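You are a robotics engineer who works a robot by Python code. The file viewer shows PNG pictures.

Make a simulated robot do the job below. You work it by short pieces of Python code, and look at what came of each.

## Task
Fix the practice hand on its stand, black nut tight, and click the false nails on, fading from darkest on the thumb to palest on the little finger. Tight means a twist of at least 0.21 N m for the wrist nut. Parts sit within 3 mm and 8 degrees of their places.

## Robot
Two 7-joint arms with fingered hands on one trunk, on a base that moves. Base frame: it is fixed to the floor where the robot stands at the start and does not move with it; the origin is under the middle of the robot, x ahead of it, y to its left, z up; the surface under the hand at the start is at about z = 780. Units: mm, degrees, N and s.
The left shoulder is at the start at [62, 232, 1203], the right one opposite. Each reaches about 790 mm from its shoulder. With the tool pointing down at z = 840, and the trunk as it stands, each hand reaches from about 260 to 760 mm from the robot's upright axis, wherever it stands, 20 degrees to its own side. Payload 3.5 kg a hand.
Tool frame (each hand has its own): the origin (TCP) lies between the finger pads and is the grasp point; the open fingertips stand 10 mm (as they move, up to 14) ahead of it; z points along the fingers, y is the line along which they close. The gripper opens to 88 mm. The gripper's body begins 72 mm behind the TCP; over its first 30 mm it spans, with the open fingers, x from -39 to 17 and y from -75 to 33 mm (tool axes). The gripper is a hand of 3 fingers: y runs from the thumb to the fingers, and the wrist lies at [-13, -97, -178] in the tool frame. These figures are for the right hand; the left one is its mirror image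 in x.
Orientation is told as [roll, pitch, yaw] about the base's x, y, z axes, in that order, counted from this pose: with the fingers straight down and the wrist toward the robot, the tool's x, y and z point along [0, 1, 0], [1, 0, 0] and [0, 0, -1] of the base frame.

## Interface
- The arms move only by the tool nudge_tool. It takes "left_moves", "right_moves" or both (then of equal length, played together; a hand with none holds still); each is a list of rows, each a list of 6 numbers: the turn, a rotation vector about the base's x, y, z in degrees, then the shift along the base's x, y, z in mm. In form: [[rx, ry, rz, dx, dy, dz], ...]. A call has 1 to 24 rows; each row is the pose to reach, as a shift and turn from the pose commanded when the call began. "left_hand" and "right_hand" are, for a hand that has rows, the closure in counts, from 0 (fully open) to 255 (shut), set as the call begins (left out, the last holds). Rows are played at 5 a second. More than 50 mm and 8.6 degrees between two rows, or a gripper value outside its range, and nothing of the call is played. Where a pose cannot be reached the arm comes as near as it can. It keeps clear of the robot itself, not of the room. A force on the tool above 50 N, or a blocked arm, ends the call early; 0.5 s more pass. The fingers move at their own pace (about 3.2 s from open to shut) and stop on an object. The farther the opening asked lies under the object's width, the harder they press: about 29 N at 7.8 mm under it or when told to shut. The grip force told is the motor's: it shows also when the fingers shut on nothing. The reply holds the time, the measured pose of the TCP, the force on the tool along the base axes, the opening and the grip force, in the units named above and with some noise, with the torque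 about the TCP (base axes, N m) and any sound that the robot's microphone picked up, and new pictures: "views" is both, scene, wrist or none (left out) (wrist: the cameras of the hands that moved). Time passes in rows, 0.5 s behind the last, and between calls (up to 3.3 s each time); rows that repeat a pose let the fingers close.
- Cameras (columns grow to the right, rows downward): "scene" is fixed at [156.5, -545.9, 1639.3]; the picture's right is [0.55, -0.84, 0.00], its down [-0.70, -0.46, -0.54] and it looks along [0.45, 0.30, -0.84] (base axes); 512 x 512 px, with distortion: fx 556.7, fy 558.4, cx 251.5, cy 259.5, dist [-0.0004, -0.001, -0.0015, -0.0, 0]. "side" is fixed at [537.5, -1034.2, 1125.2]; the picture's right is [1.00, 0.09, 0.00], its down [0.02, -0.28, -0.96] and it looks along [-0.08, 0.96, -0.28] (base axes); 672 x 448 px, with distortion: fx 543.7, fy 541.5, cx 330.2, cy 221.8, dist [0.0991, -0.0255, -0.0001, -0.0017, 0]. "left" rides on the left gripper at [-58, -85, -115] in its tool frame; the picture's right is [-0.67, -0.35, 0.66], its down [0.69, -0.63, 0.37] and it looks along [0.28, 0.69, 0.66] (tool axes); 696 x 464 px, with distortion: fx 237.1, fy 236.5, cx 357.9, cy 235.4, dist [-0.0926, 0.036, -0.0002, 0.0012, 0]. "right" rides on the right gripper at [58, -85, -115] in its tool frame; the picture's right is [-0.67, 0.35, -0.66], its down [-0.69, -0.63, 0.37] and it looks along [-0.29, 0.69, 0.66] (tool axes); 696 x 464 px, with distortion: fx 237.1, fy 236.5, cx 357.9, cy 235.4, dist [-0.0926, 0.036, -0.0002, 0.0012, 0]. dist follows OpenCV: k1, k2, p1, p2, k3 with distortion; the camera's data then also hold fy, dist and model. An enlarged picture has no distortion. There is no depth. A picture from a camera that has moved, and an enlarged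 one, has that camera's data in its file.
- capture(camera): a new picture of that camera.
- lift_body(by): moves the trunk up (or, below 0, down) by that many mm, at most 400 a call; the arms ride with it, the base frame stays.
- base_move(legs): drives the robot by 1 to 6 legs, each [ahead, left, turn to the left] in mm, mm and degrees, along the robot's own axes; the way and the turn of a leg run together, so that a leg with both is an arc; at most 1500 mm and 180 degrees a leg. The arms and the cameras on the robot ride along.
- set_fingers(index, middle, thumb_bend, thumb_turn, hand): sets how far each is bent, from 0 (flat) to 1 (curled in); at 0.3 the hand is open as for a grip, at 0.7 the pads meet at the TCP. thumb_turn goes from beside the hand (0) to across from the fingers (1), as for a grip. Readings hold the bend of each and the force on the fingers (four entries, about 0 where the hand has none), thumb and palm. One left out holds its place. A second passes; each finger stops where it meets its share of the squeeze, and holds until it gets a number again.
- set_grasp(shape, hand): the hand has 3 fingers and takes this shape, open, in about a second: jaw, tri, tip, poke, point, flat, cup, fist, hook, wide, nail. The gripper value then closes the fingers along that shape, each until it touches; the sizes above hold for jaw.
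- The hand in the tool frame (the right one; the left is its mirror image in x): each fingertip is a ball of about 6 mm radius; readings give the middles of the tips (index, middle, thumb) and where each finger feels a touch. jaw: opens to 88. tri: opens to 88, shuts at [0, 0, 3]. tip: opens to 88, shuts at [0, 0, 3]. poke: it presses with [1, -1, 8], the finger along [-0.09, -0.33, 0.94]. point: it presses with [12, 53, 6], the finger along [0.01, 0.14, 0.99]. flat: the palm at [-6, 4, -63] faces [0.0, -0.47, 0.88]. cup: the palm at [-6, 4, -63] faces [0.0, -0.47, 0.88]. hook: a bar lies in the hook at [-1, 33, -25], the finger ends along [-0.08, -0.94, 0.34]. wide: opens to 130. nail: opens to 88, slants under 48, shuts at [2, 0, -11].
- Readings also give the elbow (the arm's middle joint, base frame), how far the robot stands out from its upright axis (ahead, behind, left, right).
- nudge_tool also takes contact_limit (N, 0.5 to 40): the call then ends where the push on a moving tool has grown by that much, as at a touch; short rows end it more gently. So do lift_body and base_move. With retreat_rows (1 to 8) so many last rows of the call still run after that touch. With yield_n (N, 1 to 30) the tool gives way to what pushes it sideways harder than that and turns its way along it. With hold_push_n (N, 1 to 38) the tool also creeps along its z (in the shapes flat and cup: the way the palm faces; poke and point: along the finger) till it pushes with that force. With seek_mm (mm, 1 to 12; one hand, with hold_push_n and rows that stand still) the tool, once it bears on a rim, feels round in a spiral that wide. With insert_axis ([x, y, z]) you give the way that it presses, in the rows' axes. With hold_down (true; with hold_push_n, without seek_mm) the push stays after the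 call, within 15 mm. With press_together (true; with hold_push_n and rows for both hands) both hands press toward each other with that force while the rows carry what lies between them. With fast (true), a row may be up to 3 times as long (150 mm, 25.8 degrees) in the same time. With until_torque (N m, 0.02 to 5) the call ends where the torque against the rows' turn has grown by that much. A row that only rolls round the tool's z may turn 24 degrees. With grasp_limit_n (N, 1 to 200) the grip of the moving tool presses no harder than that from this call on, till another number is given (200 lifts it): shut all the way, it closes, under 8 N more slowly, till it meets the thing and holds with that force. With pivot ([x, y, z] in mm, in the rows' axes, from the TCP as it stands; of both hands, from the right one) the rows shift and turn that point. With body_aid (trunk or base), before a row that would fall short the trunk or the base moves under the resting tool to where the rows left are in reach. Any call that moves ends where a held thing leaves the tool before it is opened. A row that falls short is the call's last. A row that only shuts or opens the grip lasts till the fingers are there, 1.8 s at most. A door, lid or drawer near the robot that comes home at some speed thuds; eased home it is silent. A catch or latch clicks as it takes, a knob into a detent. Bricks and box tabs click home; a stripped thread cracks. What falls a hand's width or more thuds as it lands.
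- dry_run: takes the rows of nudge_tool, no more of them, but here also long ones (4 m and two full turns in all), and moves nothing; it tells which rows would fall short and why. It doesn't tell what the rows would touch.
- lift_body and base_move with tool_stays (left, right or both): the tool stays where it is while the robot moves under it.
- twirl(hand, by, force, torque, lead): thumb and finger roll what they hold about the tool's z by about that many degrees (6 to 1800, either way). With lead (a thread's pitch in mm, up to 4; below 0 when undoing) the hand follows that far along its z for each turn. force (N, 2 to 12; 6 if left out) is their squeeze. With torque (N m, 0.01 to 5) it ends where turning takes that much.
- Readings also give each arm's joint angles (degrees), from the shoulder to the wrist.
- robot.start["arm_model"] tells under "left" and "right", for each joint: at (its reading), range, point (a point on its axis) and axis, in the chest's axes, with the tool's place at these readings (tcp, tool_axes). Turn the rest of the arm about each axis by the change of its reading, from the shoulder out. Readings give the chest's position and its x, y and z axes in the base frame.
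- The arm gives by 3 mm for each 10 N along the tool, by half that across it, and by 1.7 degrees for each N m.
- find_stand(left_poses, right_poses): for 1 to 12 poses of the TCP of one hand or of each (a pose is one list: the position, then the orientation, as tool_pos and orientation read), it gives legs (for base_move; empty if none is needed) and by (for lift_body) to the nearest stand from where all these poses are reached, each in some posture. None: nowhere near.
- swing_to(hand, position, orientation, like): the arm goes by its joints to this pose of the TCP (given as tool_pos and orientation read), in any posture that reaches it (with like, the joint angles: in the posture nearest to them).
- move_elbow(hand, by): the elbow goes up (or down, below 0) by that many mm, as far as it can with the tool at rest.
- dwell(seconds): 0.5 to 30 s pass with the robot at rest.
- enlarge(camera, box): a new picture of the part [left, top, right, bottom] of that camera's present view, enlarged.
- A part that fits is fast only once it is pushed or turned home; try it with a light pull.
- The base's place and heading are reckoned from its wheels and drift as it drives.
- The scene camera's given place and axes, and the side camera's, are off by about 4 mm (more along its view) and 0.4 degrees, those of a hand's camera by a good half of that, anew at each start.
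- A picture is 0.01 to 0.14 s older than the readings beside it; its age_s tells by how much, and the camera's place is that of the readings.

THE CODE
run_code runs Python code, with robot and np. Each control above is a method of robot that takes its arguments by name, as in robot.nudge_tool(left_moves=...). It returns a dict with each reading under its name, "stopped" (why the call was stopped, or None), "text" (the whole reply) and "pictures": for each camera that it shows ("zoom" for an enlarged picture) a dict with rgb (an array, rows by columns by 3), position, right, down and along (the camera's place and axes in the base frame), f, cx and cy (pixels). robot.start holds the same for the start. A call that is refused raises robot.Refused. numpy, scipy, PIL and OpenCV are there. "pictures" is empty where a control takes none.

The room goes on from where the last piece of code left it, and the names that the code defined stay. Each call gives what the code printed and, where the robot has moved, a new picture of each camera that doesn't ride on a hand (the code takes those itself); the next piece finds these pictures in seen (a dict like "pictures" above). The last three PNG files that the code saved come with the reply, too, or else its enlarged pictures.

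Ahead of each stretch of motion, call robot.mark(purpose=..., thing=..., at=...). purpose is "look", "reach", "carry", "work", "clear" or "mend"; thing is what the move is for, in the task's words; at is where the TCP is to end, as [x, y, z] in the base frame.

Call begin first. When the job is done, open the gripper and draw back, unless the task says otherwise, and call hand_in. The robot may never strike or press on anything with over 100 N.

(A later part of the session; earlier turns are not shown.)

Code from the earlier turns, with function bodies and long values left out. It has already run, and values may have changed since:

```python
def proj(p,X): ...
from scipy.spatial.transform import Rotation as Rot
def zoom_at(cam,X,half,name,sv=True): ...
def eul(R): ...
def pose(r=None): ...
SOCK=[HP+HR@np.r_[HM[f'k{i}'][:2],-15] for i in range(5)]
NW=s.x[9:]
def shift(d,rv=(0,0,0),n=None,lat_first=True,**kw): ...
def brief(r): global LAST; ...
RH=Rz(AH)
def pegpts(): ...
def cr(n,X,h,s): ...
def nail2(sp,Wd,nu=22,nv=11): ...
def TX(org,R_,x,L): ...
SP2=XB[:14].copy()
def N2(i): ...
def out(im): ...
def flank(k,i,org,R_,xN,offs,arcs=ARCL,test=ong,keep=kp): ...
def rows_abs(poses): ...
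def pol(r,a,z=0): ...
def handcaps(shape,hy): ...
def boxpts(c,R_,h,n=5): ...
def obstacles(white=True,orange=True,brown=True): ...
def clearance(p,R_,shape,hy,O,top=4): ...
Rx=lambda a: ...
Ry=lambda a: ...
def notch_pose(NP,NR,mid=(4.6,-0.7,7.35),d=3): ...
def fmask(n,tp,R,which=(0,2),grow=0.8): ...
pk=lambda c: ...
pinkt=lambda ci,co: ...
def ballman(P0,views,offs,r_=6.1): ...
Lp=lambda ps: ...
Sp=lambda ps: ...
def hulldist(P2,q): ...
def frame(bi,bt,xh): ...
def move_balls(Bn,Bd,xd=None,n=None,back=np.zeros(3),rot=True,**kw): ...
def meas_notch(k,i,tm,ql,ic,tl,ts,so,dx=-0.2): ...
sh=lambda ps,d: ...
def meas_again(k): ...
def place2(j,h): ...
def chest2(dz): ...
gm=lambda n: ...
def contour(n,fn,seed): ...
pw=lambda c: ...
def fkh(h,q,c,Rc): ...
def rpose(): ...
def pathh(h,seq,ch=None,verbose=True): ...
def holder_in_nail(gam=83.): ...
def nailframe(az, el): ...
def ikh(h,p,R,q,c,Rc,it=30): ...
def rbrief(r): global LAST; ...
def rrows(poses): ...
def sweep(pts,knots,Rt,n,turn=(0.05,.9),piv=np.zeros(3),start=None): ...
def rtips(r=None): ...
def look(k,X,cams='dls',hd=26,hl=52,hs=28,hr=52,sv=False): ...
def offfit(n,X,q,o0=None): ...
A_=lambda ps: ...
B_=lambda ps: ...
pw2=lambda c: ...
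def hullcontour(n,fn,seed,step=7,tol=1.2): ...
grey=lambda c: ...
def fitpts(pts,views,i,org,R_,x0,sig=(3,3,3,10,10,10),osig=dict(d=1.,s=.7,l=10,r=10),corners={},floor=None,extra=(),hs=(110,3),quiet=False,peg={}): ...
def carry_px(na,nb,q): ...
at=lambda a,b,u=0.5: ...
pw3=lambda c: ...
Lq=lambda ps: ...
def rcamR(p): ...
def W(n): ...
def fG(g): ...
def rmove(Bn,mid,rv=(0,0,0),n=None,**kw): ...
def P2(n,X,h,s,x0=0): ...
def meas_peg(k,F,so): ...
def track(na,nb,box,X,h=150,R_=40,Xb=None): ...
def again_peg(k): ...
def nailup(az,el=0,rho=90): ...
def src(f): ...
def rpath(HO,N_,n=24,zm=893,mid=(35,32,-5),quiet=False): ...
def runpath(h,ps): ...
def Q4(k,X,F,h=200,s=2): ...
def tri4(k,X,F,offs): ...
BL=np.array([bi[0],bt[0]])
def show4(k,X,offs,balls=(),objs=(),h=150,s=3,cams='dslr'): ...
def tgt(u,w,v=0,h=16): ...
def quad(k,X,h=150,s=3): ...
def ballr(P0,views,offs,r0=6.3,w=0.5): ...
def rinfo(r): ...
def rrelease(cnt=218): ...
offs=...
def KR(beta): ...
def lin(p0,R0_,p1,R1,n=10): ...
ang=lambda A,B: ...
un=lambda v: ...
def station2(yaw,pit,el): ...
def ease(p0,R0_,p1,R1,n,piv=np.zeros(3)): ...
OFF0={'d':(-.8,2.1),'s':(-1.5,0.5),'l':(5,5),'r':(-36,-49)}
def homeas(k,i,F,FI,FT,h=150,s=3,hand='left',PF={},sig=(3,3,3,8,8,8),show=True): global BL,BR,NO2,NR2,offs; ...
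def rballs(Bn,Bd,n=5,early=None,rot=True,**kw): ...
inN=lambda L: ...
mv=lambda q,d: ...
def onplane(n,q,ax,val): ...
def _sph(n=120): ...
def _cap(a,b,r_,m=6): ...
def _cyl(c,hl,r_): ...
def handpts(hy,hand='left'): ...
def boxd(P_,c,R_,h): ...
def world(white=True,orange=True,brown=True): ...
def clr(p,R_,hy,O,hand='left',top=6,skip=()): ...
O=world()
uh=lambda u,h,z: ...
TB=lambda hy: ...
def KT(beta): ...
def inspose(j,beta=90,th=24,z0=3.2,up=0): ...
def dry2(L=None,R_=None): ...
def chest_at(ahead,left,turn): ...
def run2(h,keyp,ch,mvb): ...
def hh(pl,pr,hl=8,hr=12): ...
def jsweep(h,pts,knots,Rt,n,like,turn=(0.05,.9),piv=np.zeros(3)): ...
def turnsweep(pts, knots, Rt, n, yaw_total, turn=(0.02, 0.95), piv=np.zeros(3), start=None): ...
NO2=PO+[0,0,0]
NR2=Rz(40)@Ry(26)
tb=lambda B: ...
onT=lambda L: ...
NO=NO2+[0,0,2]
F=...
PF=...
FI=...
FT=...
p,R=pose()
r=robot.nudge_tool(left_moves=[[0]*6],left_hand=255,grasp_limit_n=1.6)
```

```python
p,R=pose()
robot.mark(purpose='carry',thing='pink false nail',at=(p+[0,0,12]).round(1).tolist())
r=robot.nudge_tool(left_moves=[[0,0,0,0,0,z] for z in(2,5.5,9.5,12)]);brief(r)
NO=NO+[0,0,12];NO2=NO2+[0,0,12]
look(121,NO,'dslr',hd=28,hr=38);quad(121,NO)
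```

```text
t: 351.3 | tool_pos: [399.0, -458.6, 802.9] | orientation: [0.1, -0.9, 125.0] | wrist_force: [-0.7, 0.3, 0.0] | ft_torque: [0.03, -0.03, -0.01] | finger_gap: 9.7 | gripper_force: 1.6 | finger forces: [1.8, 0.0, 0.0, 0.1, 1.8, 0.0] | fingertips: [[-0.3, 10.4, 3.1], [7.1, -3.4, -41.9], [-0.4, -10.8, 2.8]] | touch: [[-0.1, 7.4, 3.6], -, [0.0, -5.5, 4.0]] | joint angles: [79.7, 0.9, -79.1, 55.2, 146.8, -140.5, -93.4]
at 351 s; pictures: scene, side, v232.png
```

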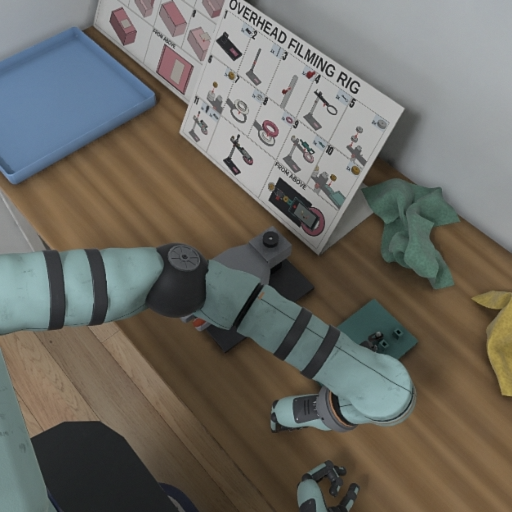

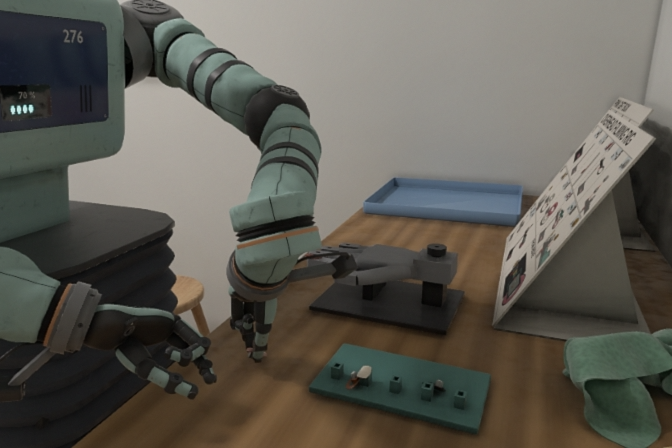

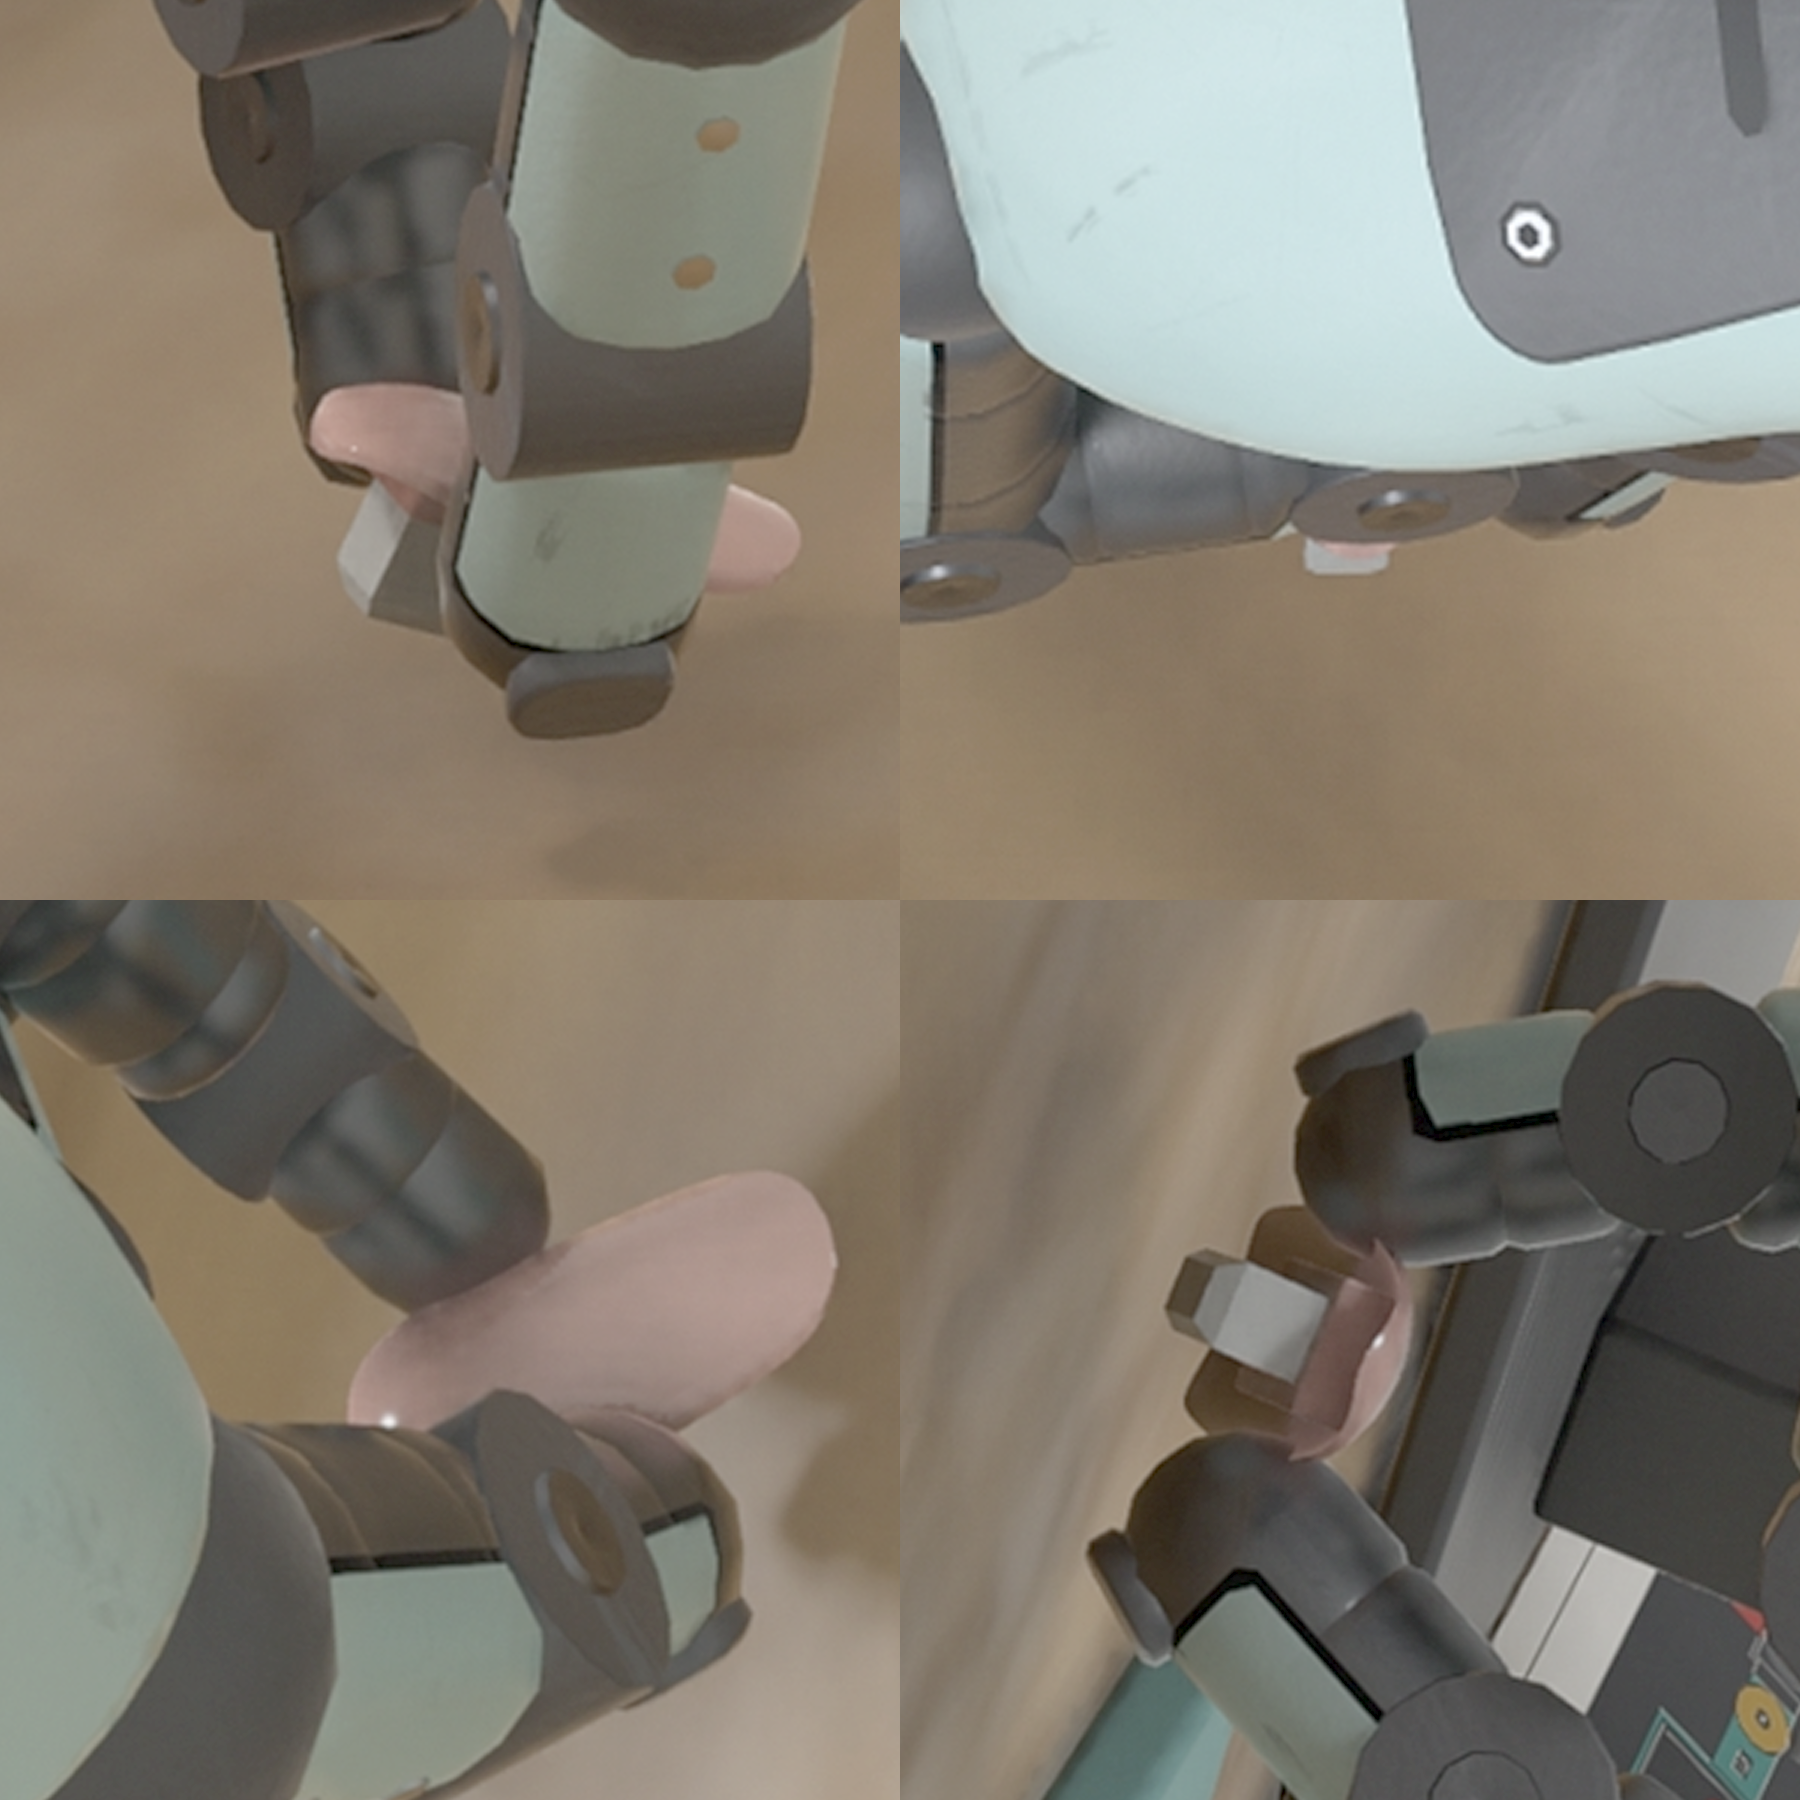

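```python
F={'l':[(348,1410),(360,1370),(385,1335),(415,1312),(550,1245),(640,1205),(720,1177),(770,1171),(812,1195),(836,1255),(825,1305),(790,1355),(740,1395),(685,1428)],
'r':[(1258,1220),(1275,1208),(1300,1206),(1395,1260),(1411,1310),(1408,1360),(1385,1408),(1345,1447),(1305,1460),(1205,1432),(1185,1405)],
'd':[(310,432),(325,398),(360,384),(420,385),(460,394),(322,455),(735,487),(780,505),(800,540),(788,572),(750,590),(715,591)]}
PF={'d':[(337,555),(343,585),(370,615),(430,632),(360,510)],'r':[(1165,1307),(1187,1255),(1205,1250),(1178,1330),(1215,1348)]}
FI={'r':[(1295,1155),(1302,1200),(1330,1237),(1420,1266),(1303,1115)],'l':[(550,1215),(545,1175),(385,1302),(350,1275)]}
FT={'r':[(1132,1500),(1155,1462),(1195,1439),(1245,1431),(1340,1478)]}
homeas(121,3,F,FI,FT,PF=PF,sig=(2,2,2,4,4,4))
print(NO2,Rot.from_matrix(NR2).as_euler('xyz',degrees=True),BL)
p,R=pose();NinT=(R.T@(NO2-p),R.T@NR2)
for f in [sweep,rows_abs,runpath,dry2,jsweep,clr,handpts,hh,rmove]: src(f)
```

```text
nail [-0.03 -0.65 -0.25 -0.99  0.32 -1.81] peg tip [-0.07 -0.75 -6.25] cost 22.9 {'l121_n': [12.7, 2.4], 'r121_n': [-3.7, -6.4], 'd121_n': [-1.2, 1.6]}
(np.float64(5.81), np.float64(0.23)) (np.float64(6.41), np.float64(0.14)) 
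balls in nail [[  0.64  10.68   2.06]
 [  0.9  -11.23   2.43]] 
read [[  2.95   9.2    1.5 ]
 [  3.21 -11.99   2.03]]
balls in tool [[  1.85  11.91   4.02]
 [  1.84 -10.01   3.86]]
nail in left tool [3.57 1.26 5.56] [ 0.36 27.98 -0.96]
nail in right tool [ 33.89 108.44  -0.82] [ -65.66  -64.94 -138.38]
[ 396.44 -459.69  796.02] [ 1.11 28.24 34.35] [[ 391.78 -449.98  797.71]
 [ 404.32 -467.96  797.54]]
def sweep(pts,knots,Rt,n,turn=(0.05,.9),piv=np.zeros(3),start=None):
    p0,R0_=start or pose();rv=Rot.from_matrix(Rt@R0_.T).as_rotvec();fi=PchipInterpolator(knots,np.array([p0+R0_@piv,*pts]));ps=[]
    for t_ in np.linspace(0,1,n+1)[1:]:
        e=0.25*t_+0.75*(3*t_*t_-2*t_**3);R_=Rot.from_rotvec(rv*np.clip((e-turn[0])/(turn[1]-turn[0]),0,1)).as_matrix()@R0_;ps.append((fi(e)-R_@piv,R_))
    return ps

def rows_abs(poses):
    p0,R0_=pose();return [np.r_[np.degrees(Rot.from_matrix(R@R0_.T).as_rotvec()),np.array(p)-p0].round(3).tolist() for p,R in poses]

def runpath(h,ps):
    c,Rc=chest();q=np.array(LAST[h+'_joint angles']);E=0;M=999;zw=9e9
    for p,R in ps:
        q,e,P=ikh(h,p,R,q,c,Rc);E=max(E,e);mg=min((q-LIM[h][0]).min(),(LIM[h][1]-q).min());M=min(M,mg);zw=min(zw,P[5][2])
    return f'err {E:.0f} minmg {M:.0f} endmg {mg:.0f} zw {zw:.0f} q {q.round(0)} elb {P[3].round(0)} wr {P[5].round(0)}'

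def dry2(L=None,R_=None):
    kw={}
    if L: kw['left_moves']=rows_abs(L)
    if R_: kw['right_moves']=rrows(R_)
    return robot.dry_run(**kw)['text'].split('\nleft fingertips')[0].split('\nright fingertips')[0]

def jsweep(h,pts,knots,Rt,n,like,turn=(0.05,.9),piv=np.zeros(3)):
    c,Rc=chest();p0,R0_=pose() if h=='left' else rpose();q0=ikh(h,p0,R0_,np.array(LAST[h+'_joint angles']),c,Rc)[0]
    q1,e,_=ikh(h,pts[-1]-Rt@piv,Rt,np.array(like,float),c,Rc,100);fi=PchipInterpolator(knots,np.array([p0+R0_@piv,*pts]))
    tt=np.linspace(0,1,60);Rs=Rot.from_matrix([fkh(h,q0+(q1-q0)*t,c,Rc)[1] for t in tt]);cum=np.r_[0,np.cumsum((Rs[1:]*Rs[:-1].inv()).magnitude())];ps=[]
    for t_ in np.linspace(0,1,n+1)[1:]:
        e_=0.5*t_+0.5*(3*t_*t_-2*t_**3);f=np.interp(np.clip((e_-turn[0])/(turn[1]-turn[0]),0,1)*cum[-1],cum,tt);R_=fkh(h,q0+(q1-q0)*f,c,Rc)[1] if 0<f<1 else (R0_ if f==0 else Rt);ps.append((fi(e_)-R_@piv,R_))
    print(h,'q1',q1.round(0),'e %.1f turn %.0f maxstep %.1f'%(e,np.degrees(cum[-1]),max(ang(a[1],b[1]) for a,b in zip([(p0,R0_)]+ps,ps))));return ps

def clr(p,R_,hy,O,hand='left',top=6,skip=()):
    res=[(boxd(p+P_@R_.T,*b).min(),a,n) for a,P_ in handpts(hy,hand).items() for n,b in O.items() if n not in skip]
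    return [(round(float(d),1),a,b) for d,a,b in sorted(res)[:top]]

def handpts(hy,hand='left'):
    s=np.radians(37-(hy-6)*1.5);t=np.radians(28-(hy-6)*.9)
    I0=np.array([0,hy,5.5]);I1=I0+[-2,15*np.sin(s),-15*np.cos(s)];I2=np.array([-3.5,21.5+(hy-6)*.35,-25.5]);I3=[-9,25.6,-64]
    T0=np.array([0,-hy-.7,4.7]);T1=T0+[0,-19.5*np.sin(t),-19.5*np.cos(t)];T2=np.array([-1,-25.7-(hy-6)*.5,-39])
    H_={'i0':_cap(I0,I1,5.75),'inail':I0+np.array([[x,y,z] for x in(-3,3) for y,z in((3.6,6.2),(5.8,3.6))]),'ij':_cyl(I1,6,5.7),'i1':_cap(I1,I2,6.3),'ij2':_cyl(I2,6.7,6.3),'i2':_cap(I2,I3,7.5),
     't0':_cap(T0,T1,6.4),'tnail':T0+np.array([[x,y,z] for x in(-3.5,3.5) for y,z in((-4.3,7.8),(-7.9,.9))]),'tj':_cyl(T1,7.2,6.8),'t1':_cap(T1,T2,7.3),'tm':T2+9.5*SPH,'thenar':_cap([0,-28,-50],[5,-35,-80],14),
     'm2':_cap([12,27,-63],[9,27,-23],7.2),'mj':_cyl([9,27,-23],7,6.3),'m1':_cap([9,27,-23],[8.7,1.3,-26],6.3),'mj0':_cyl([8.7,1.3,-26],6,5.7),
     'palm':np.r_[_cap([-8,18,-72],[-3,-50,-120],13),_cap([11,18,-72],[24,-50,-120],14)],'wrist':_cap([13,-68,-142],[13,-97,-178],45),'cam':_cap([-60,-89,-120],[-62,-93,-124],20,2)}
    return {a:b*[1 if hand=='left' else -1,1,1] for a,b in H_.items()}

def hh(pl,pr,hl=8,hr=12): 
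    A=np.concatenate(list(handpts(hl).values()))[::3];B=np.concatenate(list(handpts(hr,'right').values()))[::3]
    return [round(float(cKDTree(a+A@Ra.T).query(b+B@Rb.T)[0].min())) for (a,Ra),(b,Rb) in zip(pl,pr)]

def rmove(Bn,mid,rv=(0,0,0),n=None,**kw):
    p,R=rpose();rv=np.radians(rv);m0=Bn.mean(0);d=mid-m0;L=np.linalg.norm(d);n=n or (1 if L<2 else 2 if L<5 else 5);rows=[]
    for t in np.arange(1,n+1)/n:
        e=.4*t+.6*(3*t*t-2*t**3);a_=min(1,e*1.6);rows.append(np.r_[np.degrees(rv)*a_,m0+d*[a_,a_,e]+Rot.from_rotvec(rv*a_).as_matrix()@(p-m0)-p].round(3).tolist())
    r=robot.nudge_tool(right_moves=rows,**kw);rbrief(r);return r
at 351 s; pictures: v233.png
```

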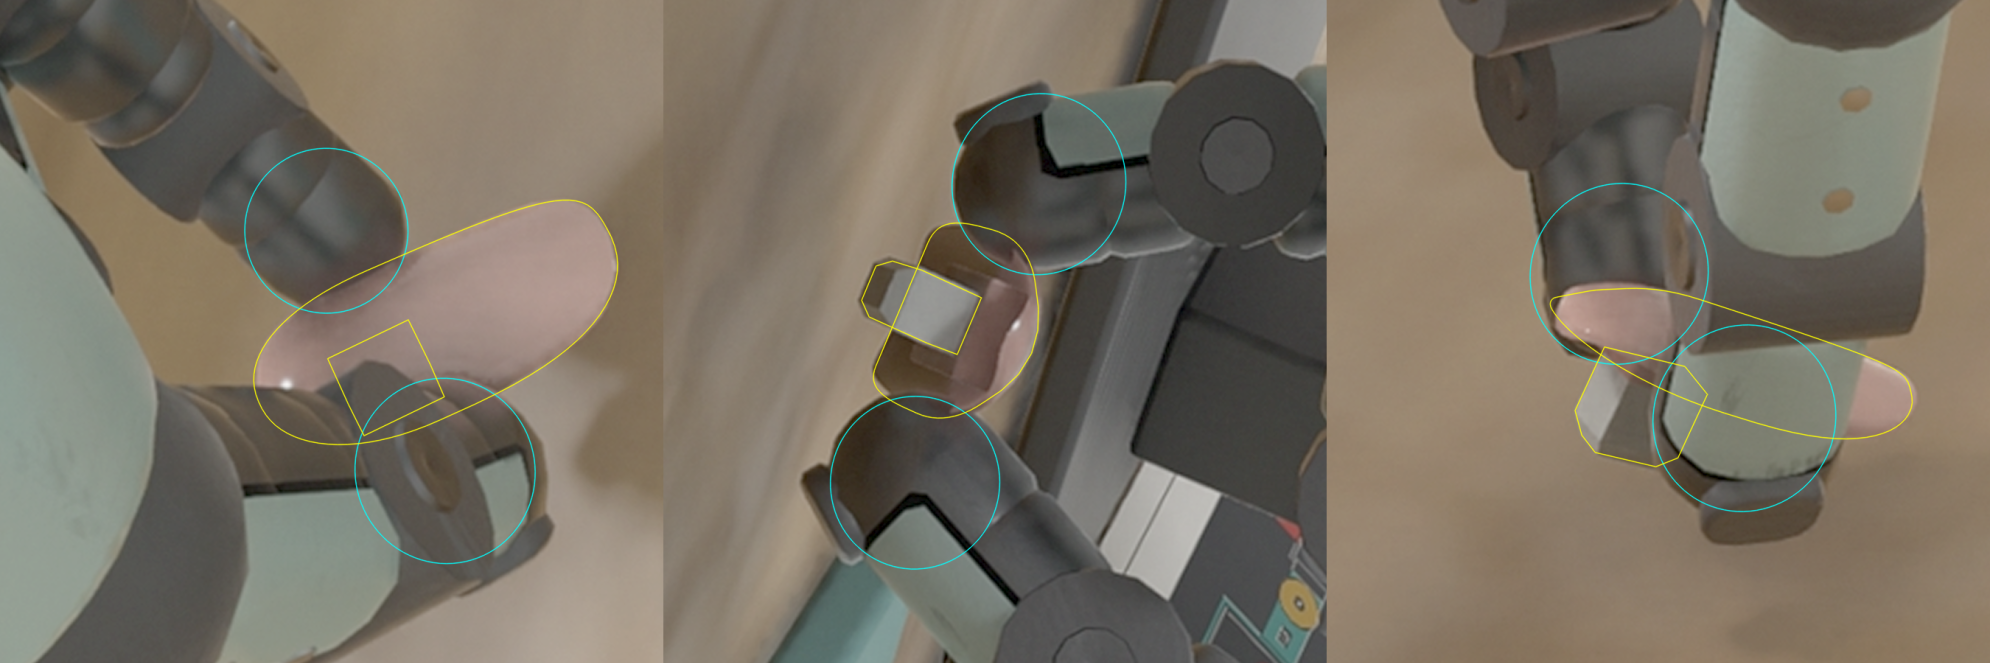

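```python
p,R=pose();Rt=RH@NinT[1].T;piv=np.array([2.3,0.9,5.9])
E=SOCK[3]+[0,0,12.5]
ps=turnsweep([np.array([412,-400,836.]),np.array([436,-315,866.]),E+[-3,-12,9],E],[0,.25,.55,.92,1],Rt,24,127,turn=(0.02,.92),piv=piv)
print(runpath('left',ps));print(dry2(ps));print(eul(Rt),ps[-1][0])
print(list(O.keys()))
for p_,R_ in ps[::2]+[ps[-1]]: print(p_,clr(p_,R_,11,O,'left',2))
print(hh(ps,[rpose()]*24))
print([round(ang(a[1],b[1]),1) for a,b in zip([(p,R)]+ps,ps)])
```

```text
err 0 minmg 11 endmg 18 zw 984 q [  46.   59.  -45.   92.  146. -104.  -17.] elb [ 387.   61. 1044.] wr [ 586. -144. 1015.]
every row is in reach
[ -27.97    0.58 -107.37] [ 467.1 -206.6  863.1]
['post0', 'post1', 'post2', 'post3', 'post4', 'tray', 'table', 'white', 'orange', 'brown', 'f0', 'cap0', 'f1', 'cap1', 'f2', 'cap2', 'f3', 'cap3', 'f4', 'cap4', 'phand', 'nut', 'base']
[ 401.59 -451.98  807.29] [(16.5, 'tnail', 'table'), (17.8, 'inail', 'table')]
[ 404.97 -435.89  819.73] [(28.9, 'tnail', 'table'), (30.1, 'inail', 'table')]
[ 409.26 -416.76  832.42] [(41.5, 'tnail', 'table'), (42.7, 'inail', 'table')]
[ 414.5  -394.78  844.15] [(53.2, 'tnail', 'table'), (54.3, 'inail', 'table')]
[ 421.16 -369.33  856.5 ] [(65.5, 'tnail', 'table'), (66.5, 'inail', 'table')]
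[ 428.85 -341.77  867.45] [(45.1, 'tnail', 'cap0'), (45.7, 'tnail', 'f0')]
[ 436.5  -314.75  872.3 ] [(34.3, 'tnail', 'cap0'), (36.1, 't0', 'cap0')]
[ 444.05 -288.35  872.32] [(17.6, 'tnail', 'f1'), (20.1, 't0', 'f1')]
[ 451.57 -262.53  872.3 ] [(15.5, 'tnail', 'f1'), (16.5, 'tnail', 'f2')]
[ 458.13 -239.96  872.23] [(15.3, 'tnail', 'f2'), (16.0, 'inail', 'f1')]
[ 463.06 -222.45  872.13] [(15.3, 'tnail', 'f3'), (15.9, 'inail', 'f2')]
[ 466.08 -210.76  867.59] [(11.4, 'inail', 'f2'), (11.5, 'tnail', 'f3')]
[ 467.1 -206.6  863.1] [(8.3, 'i0', 'f3'), (8.4, 'inail', 'f2')]
[59, 69, 80, 89, 97, 107, 116, 126, 138, 150, 163, 175, 187, 199, 212, 226, 240, 253, 266, 277, 288, 295, 300, 304]
[np.float64(1.6), np.float64(4.9), np.float64(5.3), np.float64(5.6), np.float64(5.9), np.float64(6.2), np.float64(6.4), np.float64(6.6), np.float64(6.7), np.float64(6.8), np.float64(6.9), np.float64(7.0), np.float64(7.0), np.float64(6.9), np.float64(6.8), np.float64(6.7), np.float64(6.6), np.float64(6.4), np.float64(6.2), np.float64(5.9), np.float64(5.6), np.float64(3.0), np.float64(0.0), np.float64(0.0)]
at 351 s; pictures: scene, side
```

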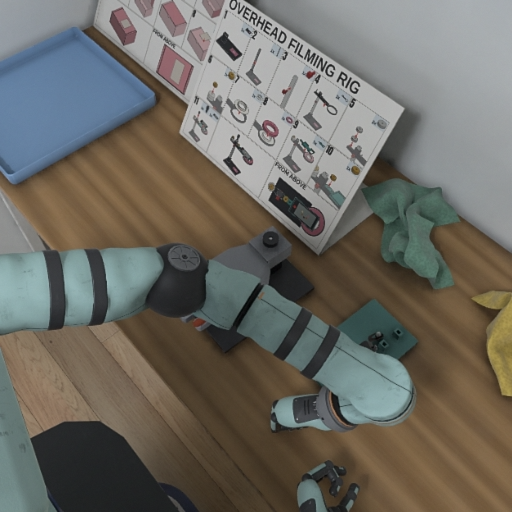

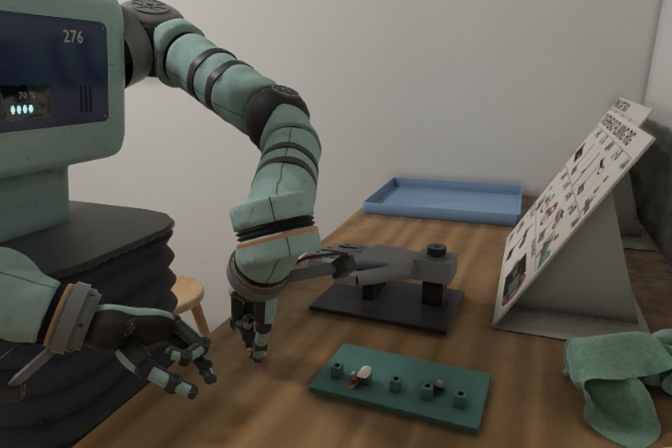

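```python
robot.mark(purpose='carry',thing='pink false nail',at=ps[-1][0].round(1).tolist())
r=robot.nudge_tool(left_moves=rows_abs(ps));brief(r)
p,R=pose();NO2=p+R@np.array([2.3,0.9,5.9]);NR2=R@NinT[1];NO=SOCK[3]+RH@[2,0,7]
look(122,NO,'dls',hd=24,hs=28,hl=60)
def tri3(k,X,h=150,s=3):
    a=[cr(f'{c}{k}_n',X,h,s) for c in 'dsl'];return out(np.vstack([np.hstack(a[:2]),np.hstack([a[2],a[2]*0])]))
tri3(122,NO)
```

```text
t: 357.1 | tool_pos: [466.4, -206.2, 865.6] | orientation: [-28.2, 0.6, -107.7] | wrist_force: [0.3, 0.6, -0.4] | ft_torque: [0.0, -0.01, 0.0] | finger_gap: 9.7 | gripper_force: 2.1 | finger forces: [1.7, 0.0, 0.1, 0.1, 1.6, 0.0] | fingertips: [[-0.3, 10.4, 3.1], [7.1, -3.4, -41.9], [-0.4, -10.8, 2.8]] | touch: [[0.4, 6.7, 3.9], -, [-0.4, -6.1, 4.3]] | joint angles: [65.4, 67.9, -75.1, 94.0, 154.4, -84.5, -33.9]
at 357 s; pictures: scene, side, v234.png
```

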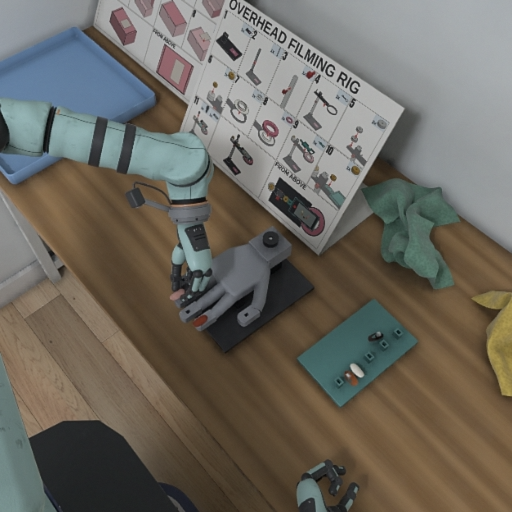

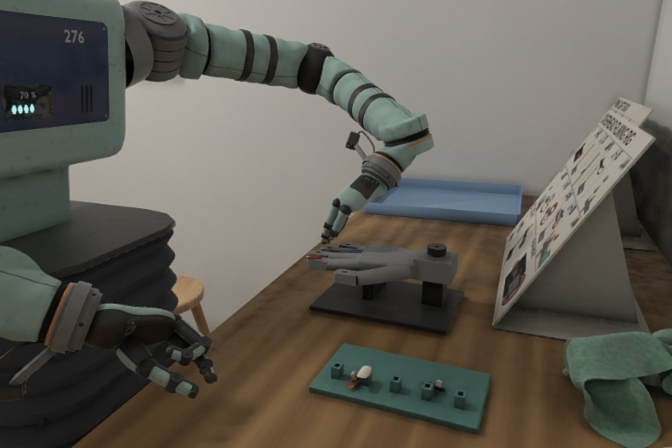

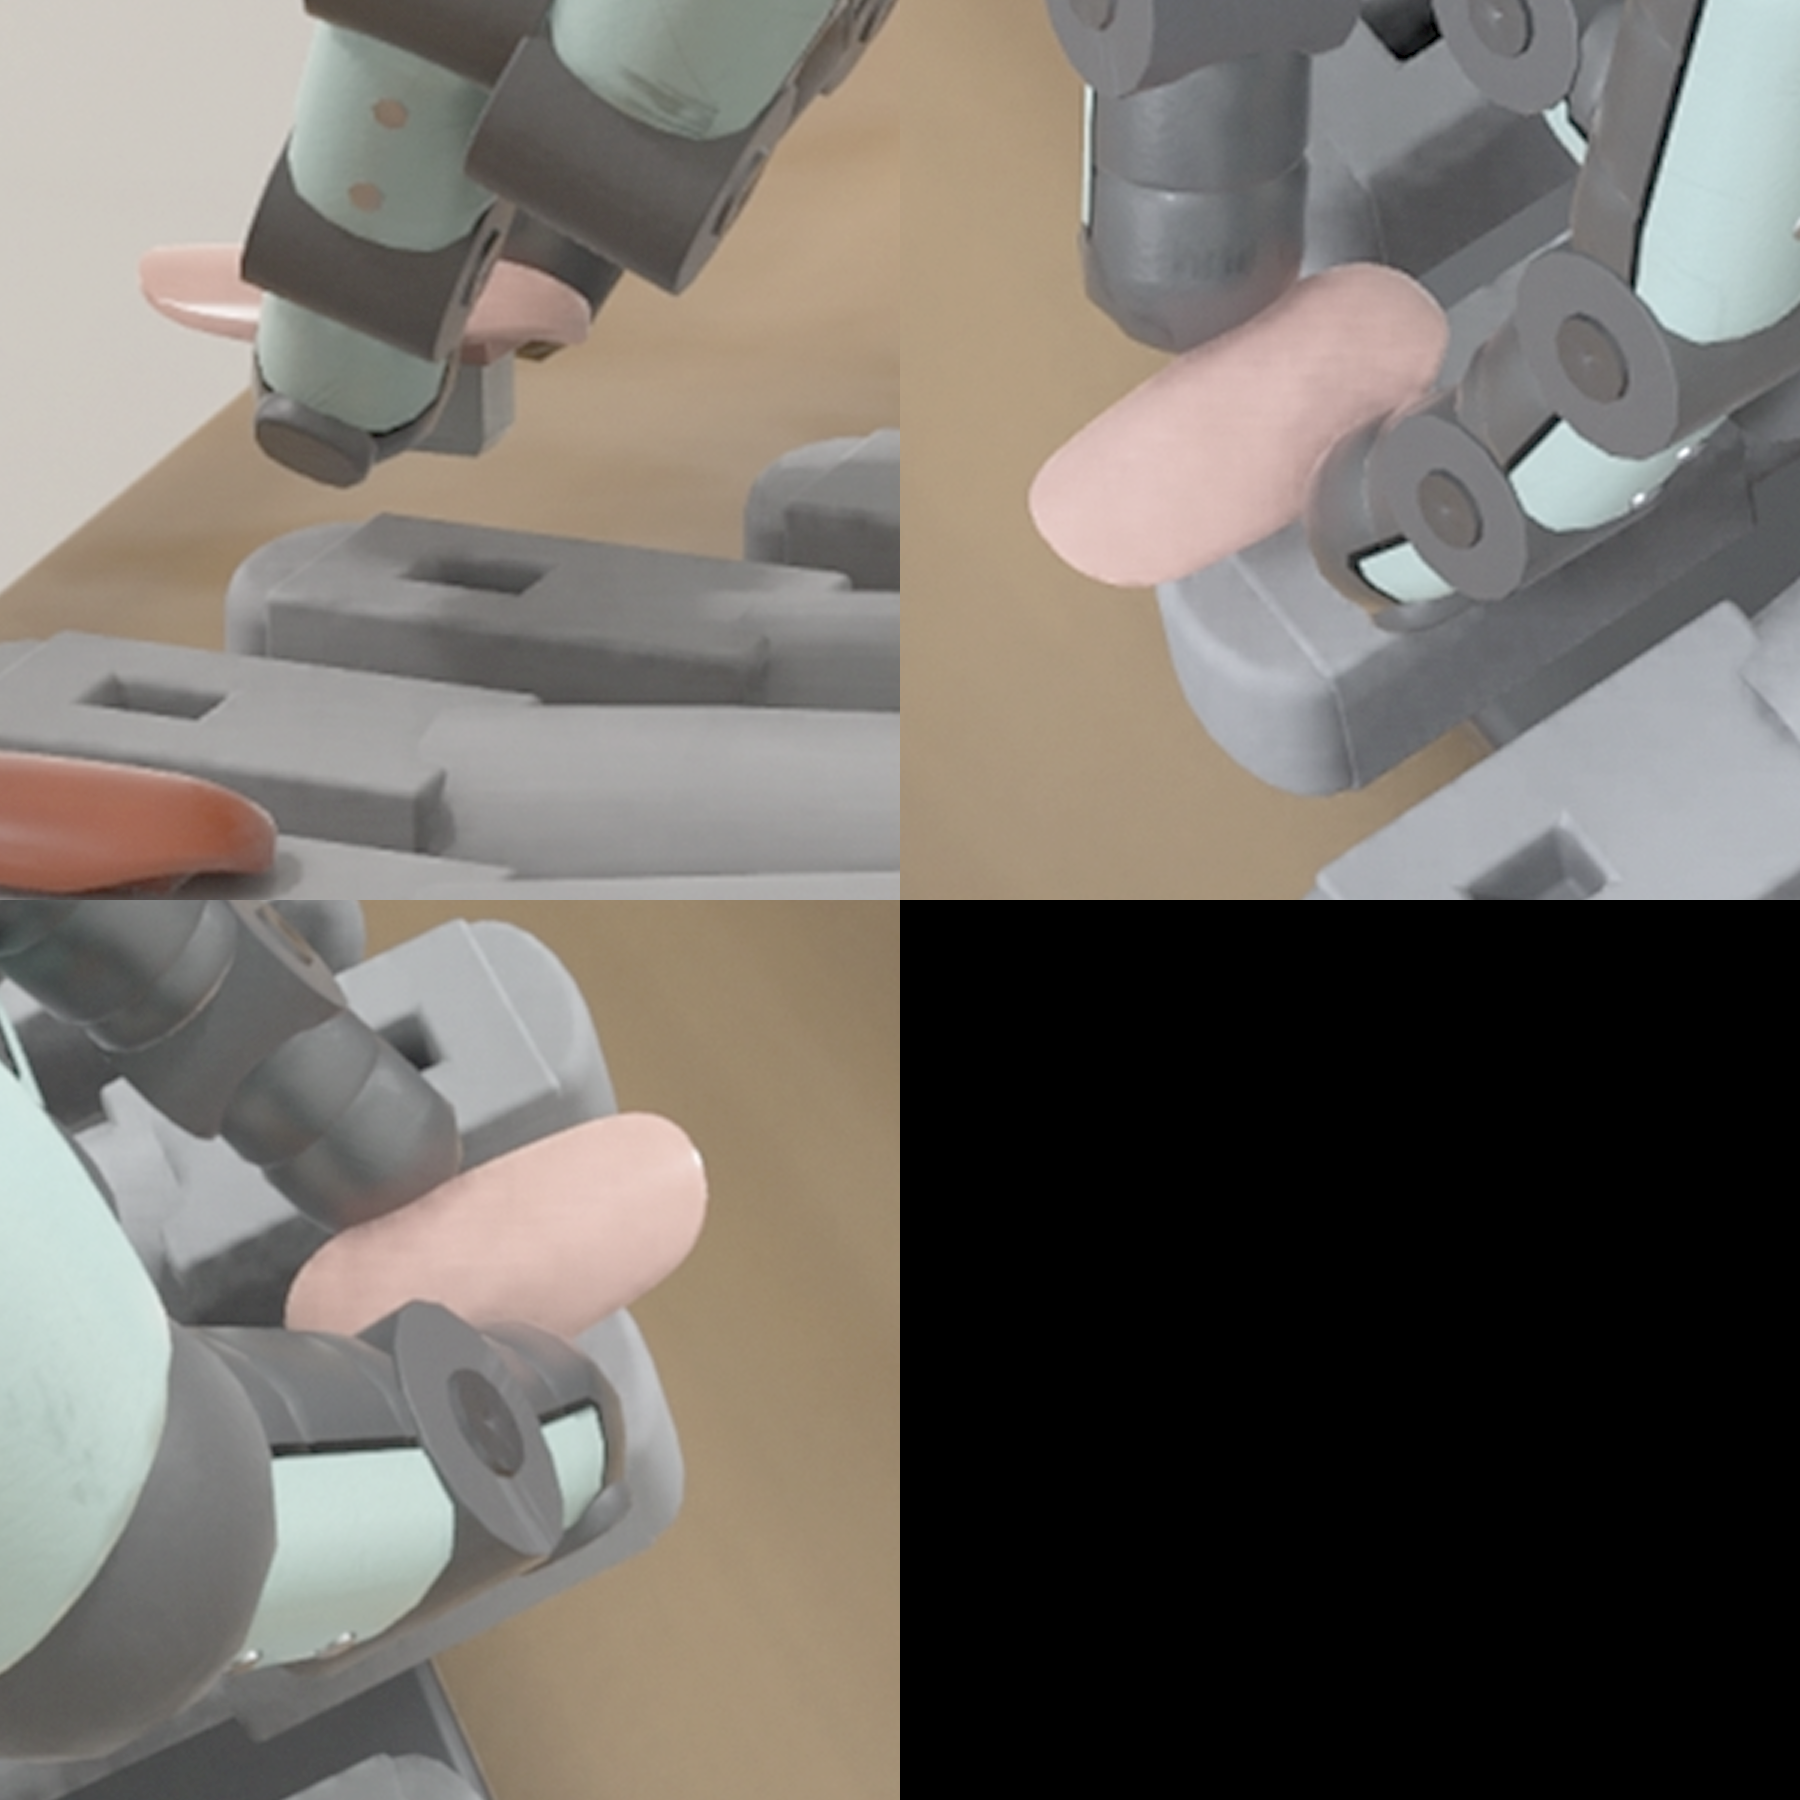

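```python
def refoff(k,REF,h=150,s=3):
    o={}
    for c,L in REF.items():
        n=f'{c}{k}_n';q=Q4(k,NO,{c:[a[0] for a in L]},h,s)[n];X=np.array([SOCK[a[1]]+RH@[*a[2],0] for a in L]);d=q-proj(W(n),X);o[c]=d.mean(0);print(c,d.mean(0),d.std(0))
    return o
def sockfit(k,i,j,F,PF,o,sig=(3,3,3,3,3,3),osig={'d':.3,'s':.4,'l':6,'r':6},h=150,s=3,show=True):
    global NO2,NR2,offs
    pts=Q4(k,NO,F,h,s);x,_,offs=fitpts(pts,{n:np.array(o[n[0]],float) for n in pts},i,NO2,NR2,[0]*6,sig,osig,quiet=True,peg=Q4(k,NO,PF,h,s))
    NO2=TX(NO2,NR2,x,[0,0,0])[0];NR2=NR2@Rot.from_euler('xyz',x[3:],degrees=True).as_matrix()
    print('IN SOCKET origin',(NO2-SOCK[j])@RH,'peg tip',(NO2-6*NR2[:,2]-SOCK[j])@RH,'rpy',Rot.from_matrix(RH.T@NR2).as_euler('xyz',degrees=True))
    p,R=pose();print('TCP',(p-SOCK[j])@RH,'nail in tool',(NO2-p)@R)
    so=[SOCK[a]+np.array([[3.6,2.5,0],[3.6,-2.5,0],[-3.6,-2.5,0],[-3.6,2.5,0]])@RH.T for a in range(5)]
    if show: show4(k,NO,offs,(),[NO2+N2(i)@NR2.T,NO2+pegpts()@NR2.T]+so,h,s,cams=''.join(F))
REF={'d':[((398,577),3,(3.6,2.5)),((440,552),3,(3.6,-2.5)),((556,567),3,(-3.6,-2.5)),((523,595),3,(-3.6,2.5)),((77,701),2,(3.6,2.5)),((114,675),2,(3.6,-2.5)),((230,692),2,(-3.6,-2.5)),((198,720),2,(-3.6,2.5))],
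's':[((1565,813),2,(-3.6,-2.5)),((1615,880),2,(-3.6,2.5)),((1457,888),2,(3.6,-2.5)),((1332,678),3,(9.5,8.5))],
'l':[((418,1008),2,(3.6,2.5)),((445,1062),2,(3.6,-2.5)),((462,922),2,(9.5,8.5)),((558,1088),2,(9.5,-8.5))]}
OS=refoff(122,REF)
F={'d':[(139,268),(150,250),(190,244),(235,245),(148,298),(185,325),(245,341),(510,261),(555,278),(587,305),(585,338)],
's':[(1029,500),(1045,462),(1100,413),(1170,358),(1250,318),(1305,280),(1360,264),(1410,275),(1445,315),(1443,360),(1415,398),(1042,540),(1075,573),(1130,586),(1190,575),(1240,552),(1295,520)],
'l':[(286,1315),(298,1275),(325,1243),(460,1172),(540,1142),(610,1117),(650,1113),(685,1130),(707,1190),(695,1240),(665,1278),(620,1307),(580,1335)]}
PF={'d':[(514,370),(514,415),(500,440),(478,456),(420,449)]}
sockfit(122,3,3,F,PF,OS)
```

```text
d [-1.26  1.24] [1.11 0.31]
s [-1.2   0.32] [1.35 1.02]
l [-3.74 -0.7 ] [0.56 0.73]
nail [ 0.9  -2.18 -1.09  1.64  1.07  1.15] peg tip [ 0.79 -2.01 -7.09] cost 21.4 {'d122_n': [-1.0, 1.1], 's122_n': [-1.4, 0.8], 'l122_n': [-6.6, -5.0]}
IN SOCKET origin [ 2.65 -1.53 13.05] peg tip [ 2.55 -1.35  7.05] rpy [1.68 0.93 0.82]
TCP [ 1.01 -0.19 20.43] nail in tool [ 2.05 -1.28  7.29]
at 357 s; pictures: v235.png
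```

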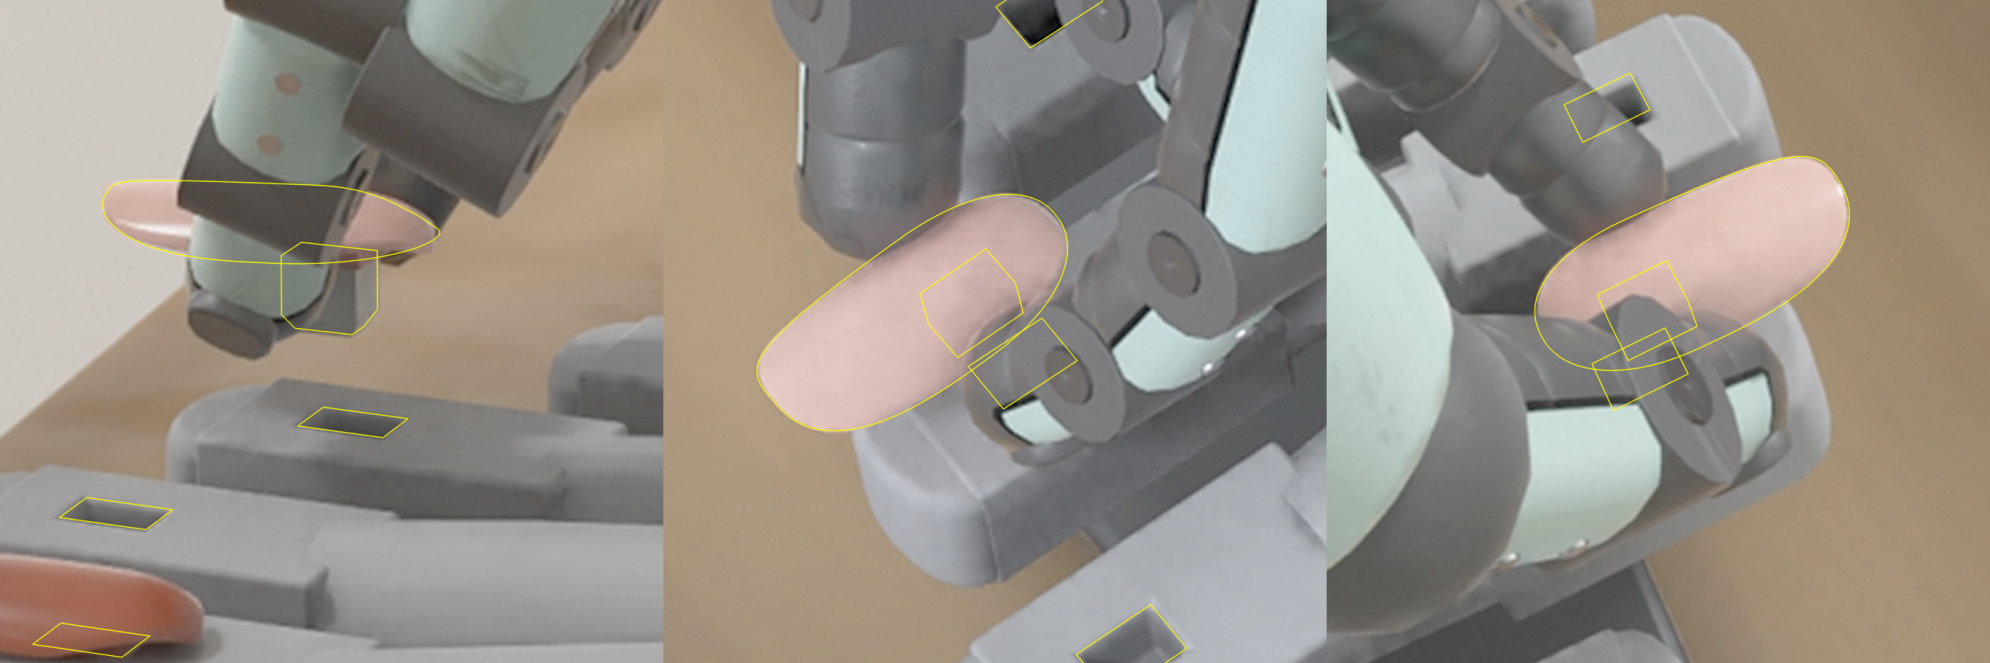

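```python
p,R=pose();d=RH@[-2.5,1.35,-5.6]
robot.mark(purpose='carry',thing='pink false nail',at=(p+d).round(1).tolist())
shift(d,n=3);p1,R1=pose();NO2=NO2+p1-p;print((p1-p)@RH)
look(123,NO,'dls',hd=24,hs=28,hl=60);tri3(123,NO)
```

```text
t: 358.2 | tool_pos: [466.8, -210.9, 858.9] | orientation: [-28.2, 0.6, -107.7] | wrist_force: [-0.4, -0.1, -0.4] | ft_torque: [0.03, -0.02, 0.0] | finger_gap: 9.7 | gripper_force: 1.5 | finger forces: [1.8, 0.1, 0.0, 0.0, 1.6, 0.0] | fingertips: [[-0.3, 10.4, 3.1], [7.1, -3.4, -41.9], [-0.4, -10.8, 2.8]] | touch: [[-0.3, 7.2, 3.5], -, [-0.1, -5.8, 4.9]] | joint angles: [65.1, 66.7, -75.2, 92.7, 154.0, -84.4, -34.2]
[-3.37  1.28 -6.96]
at 358 s; pictures: scene, side, v236.png
```

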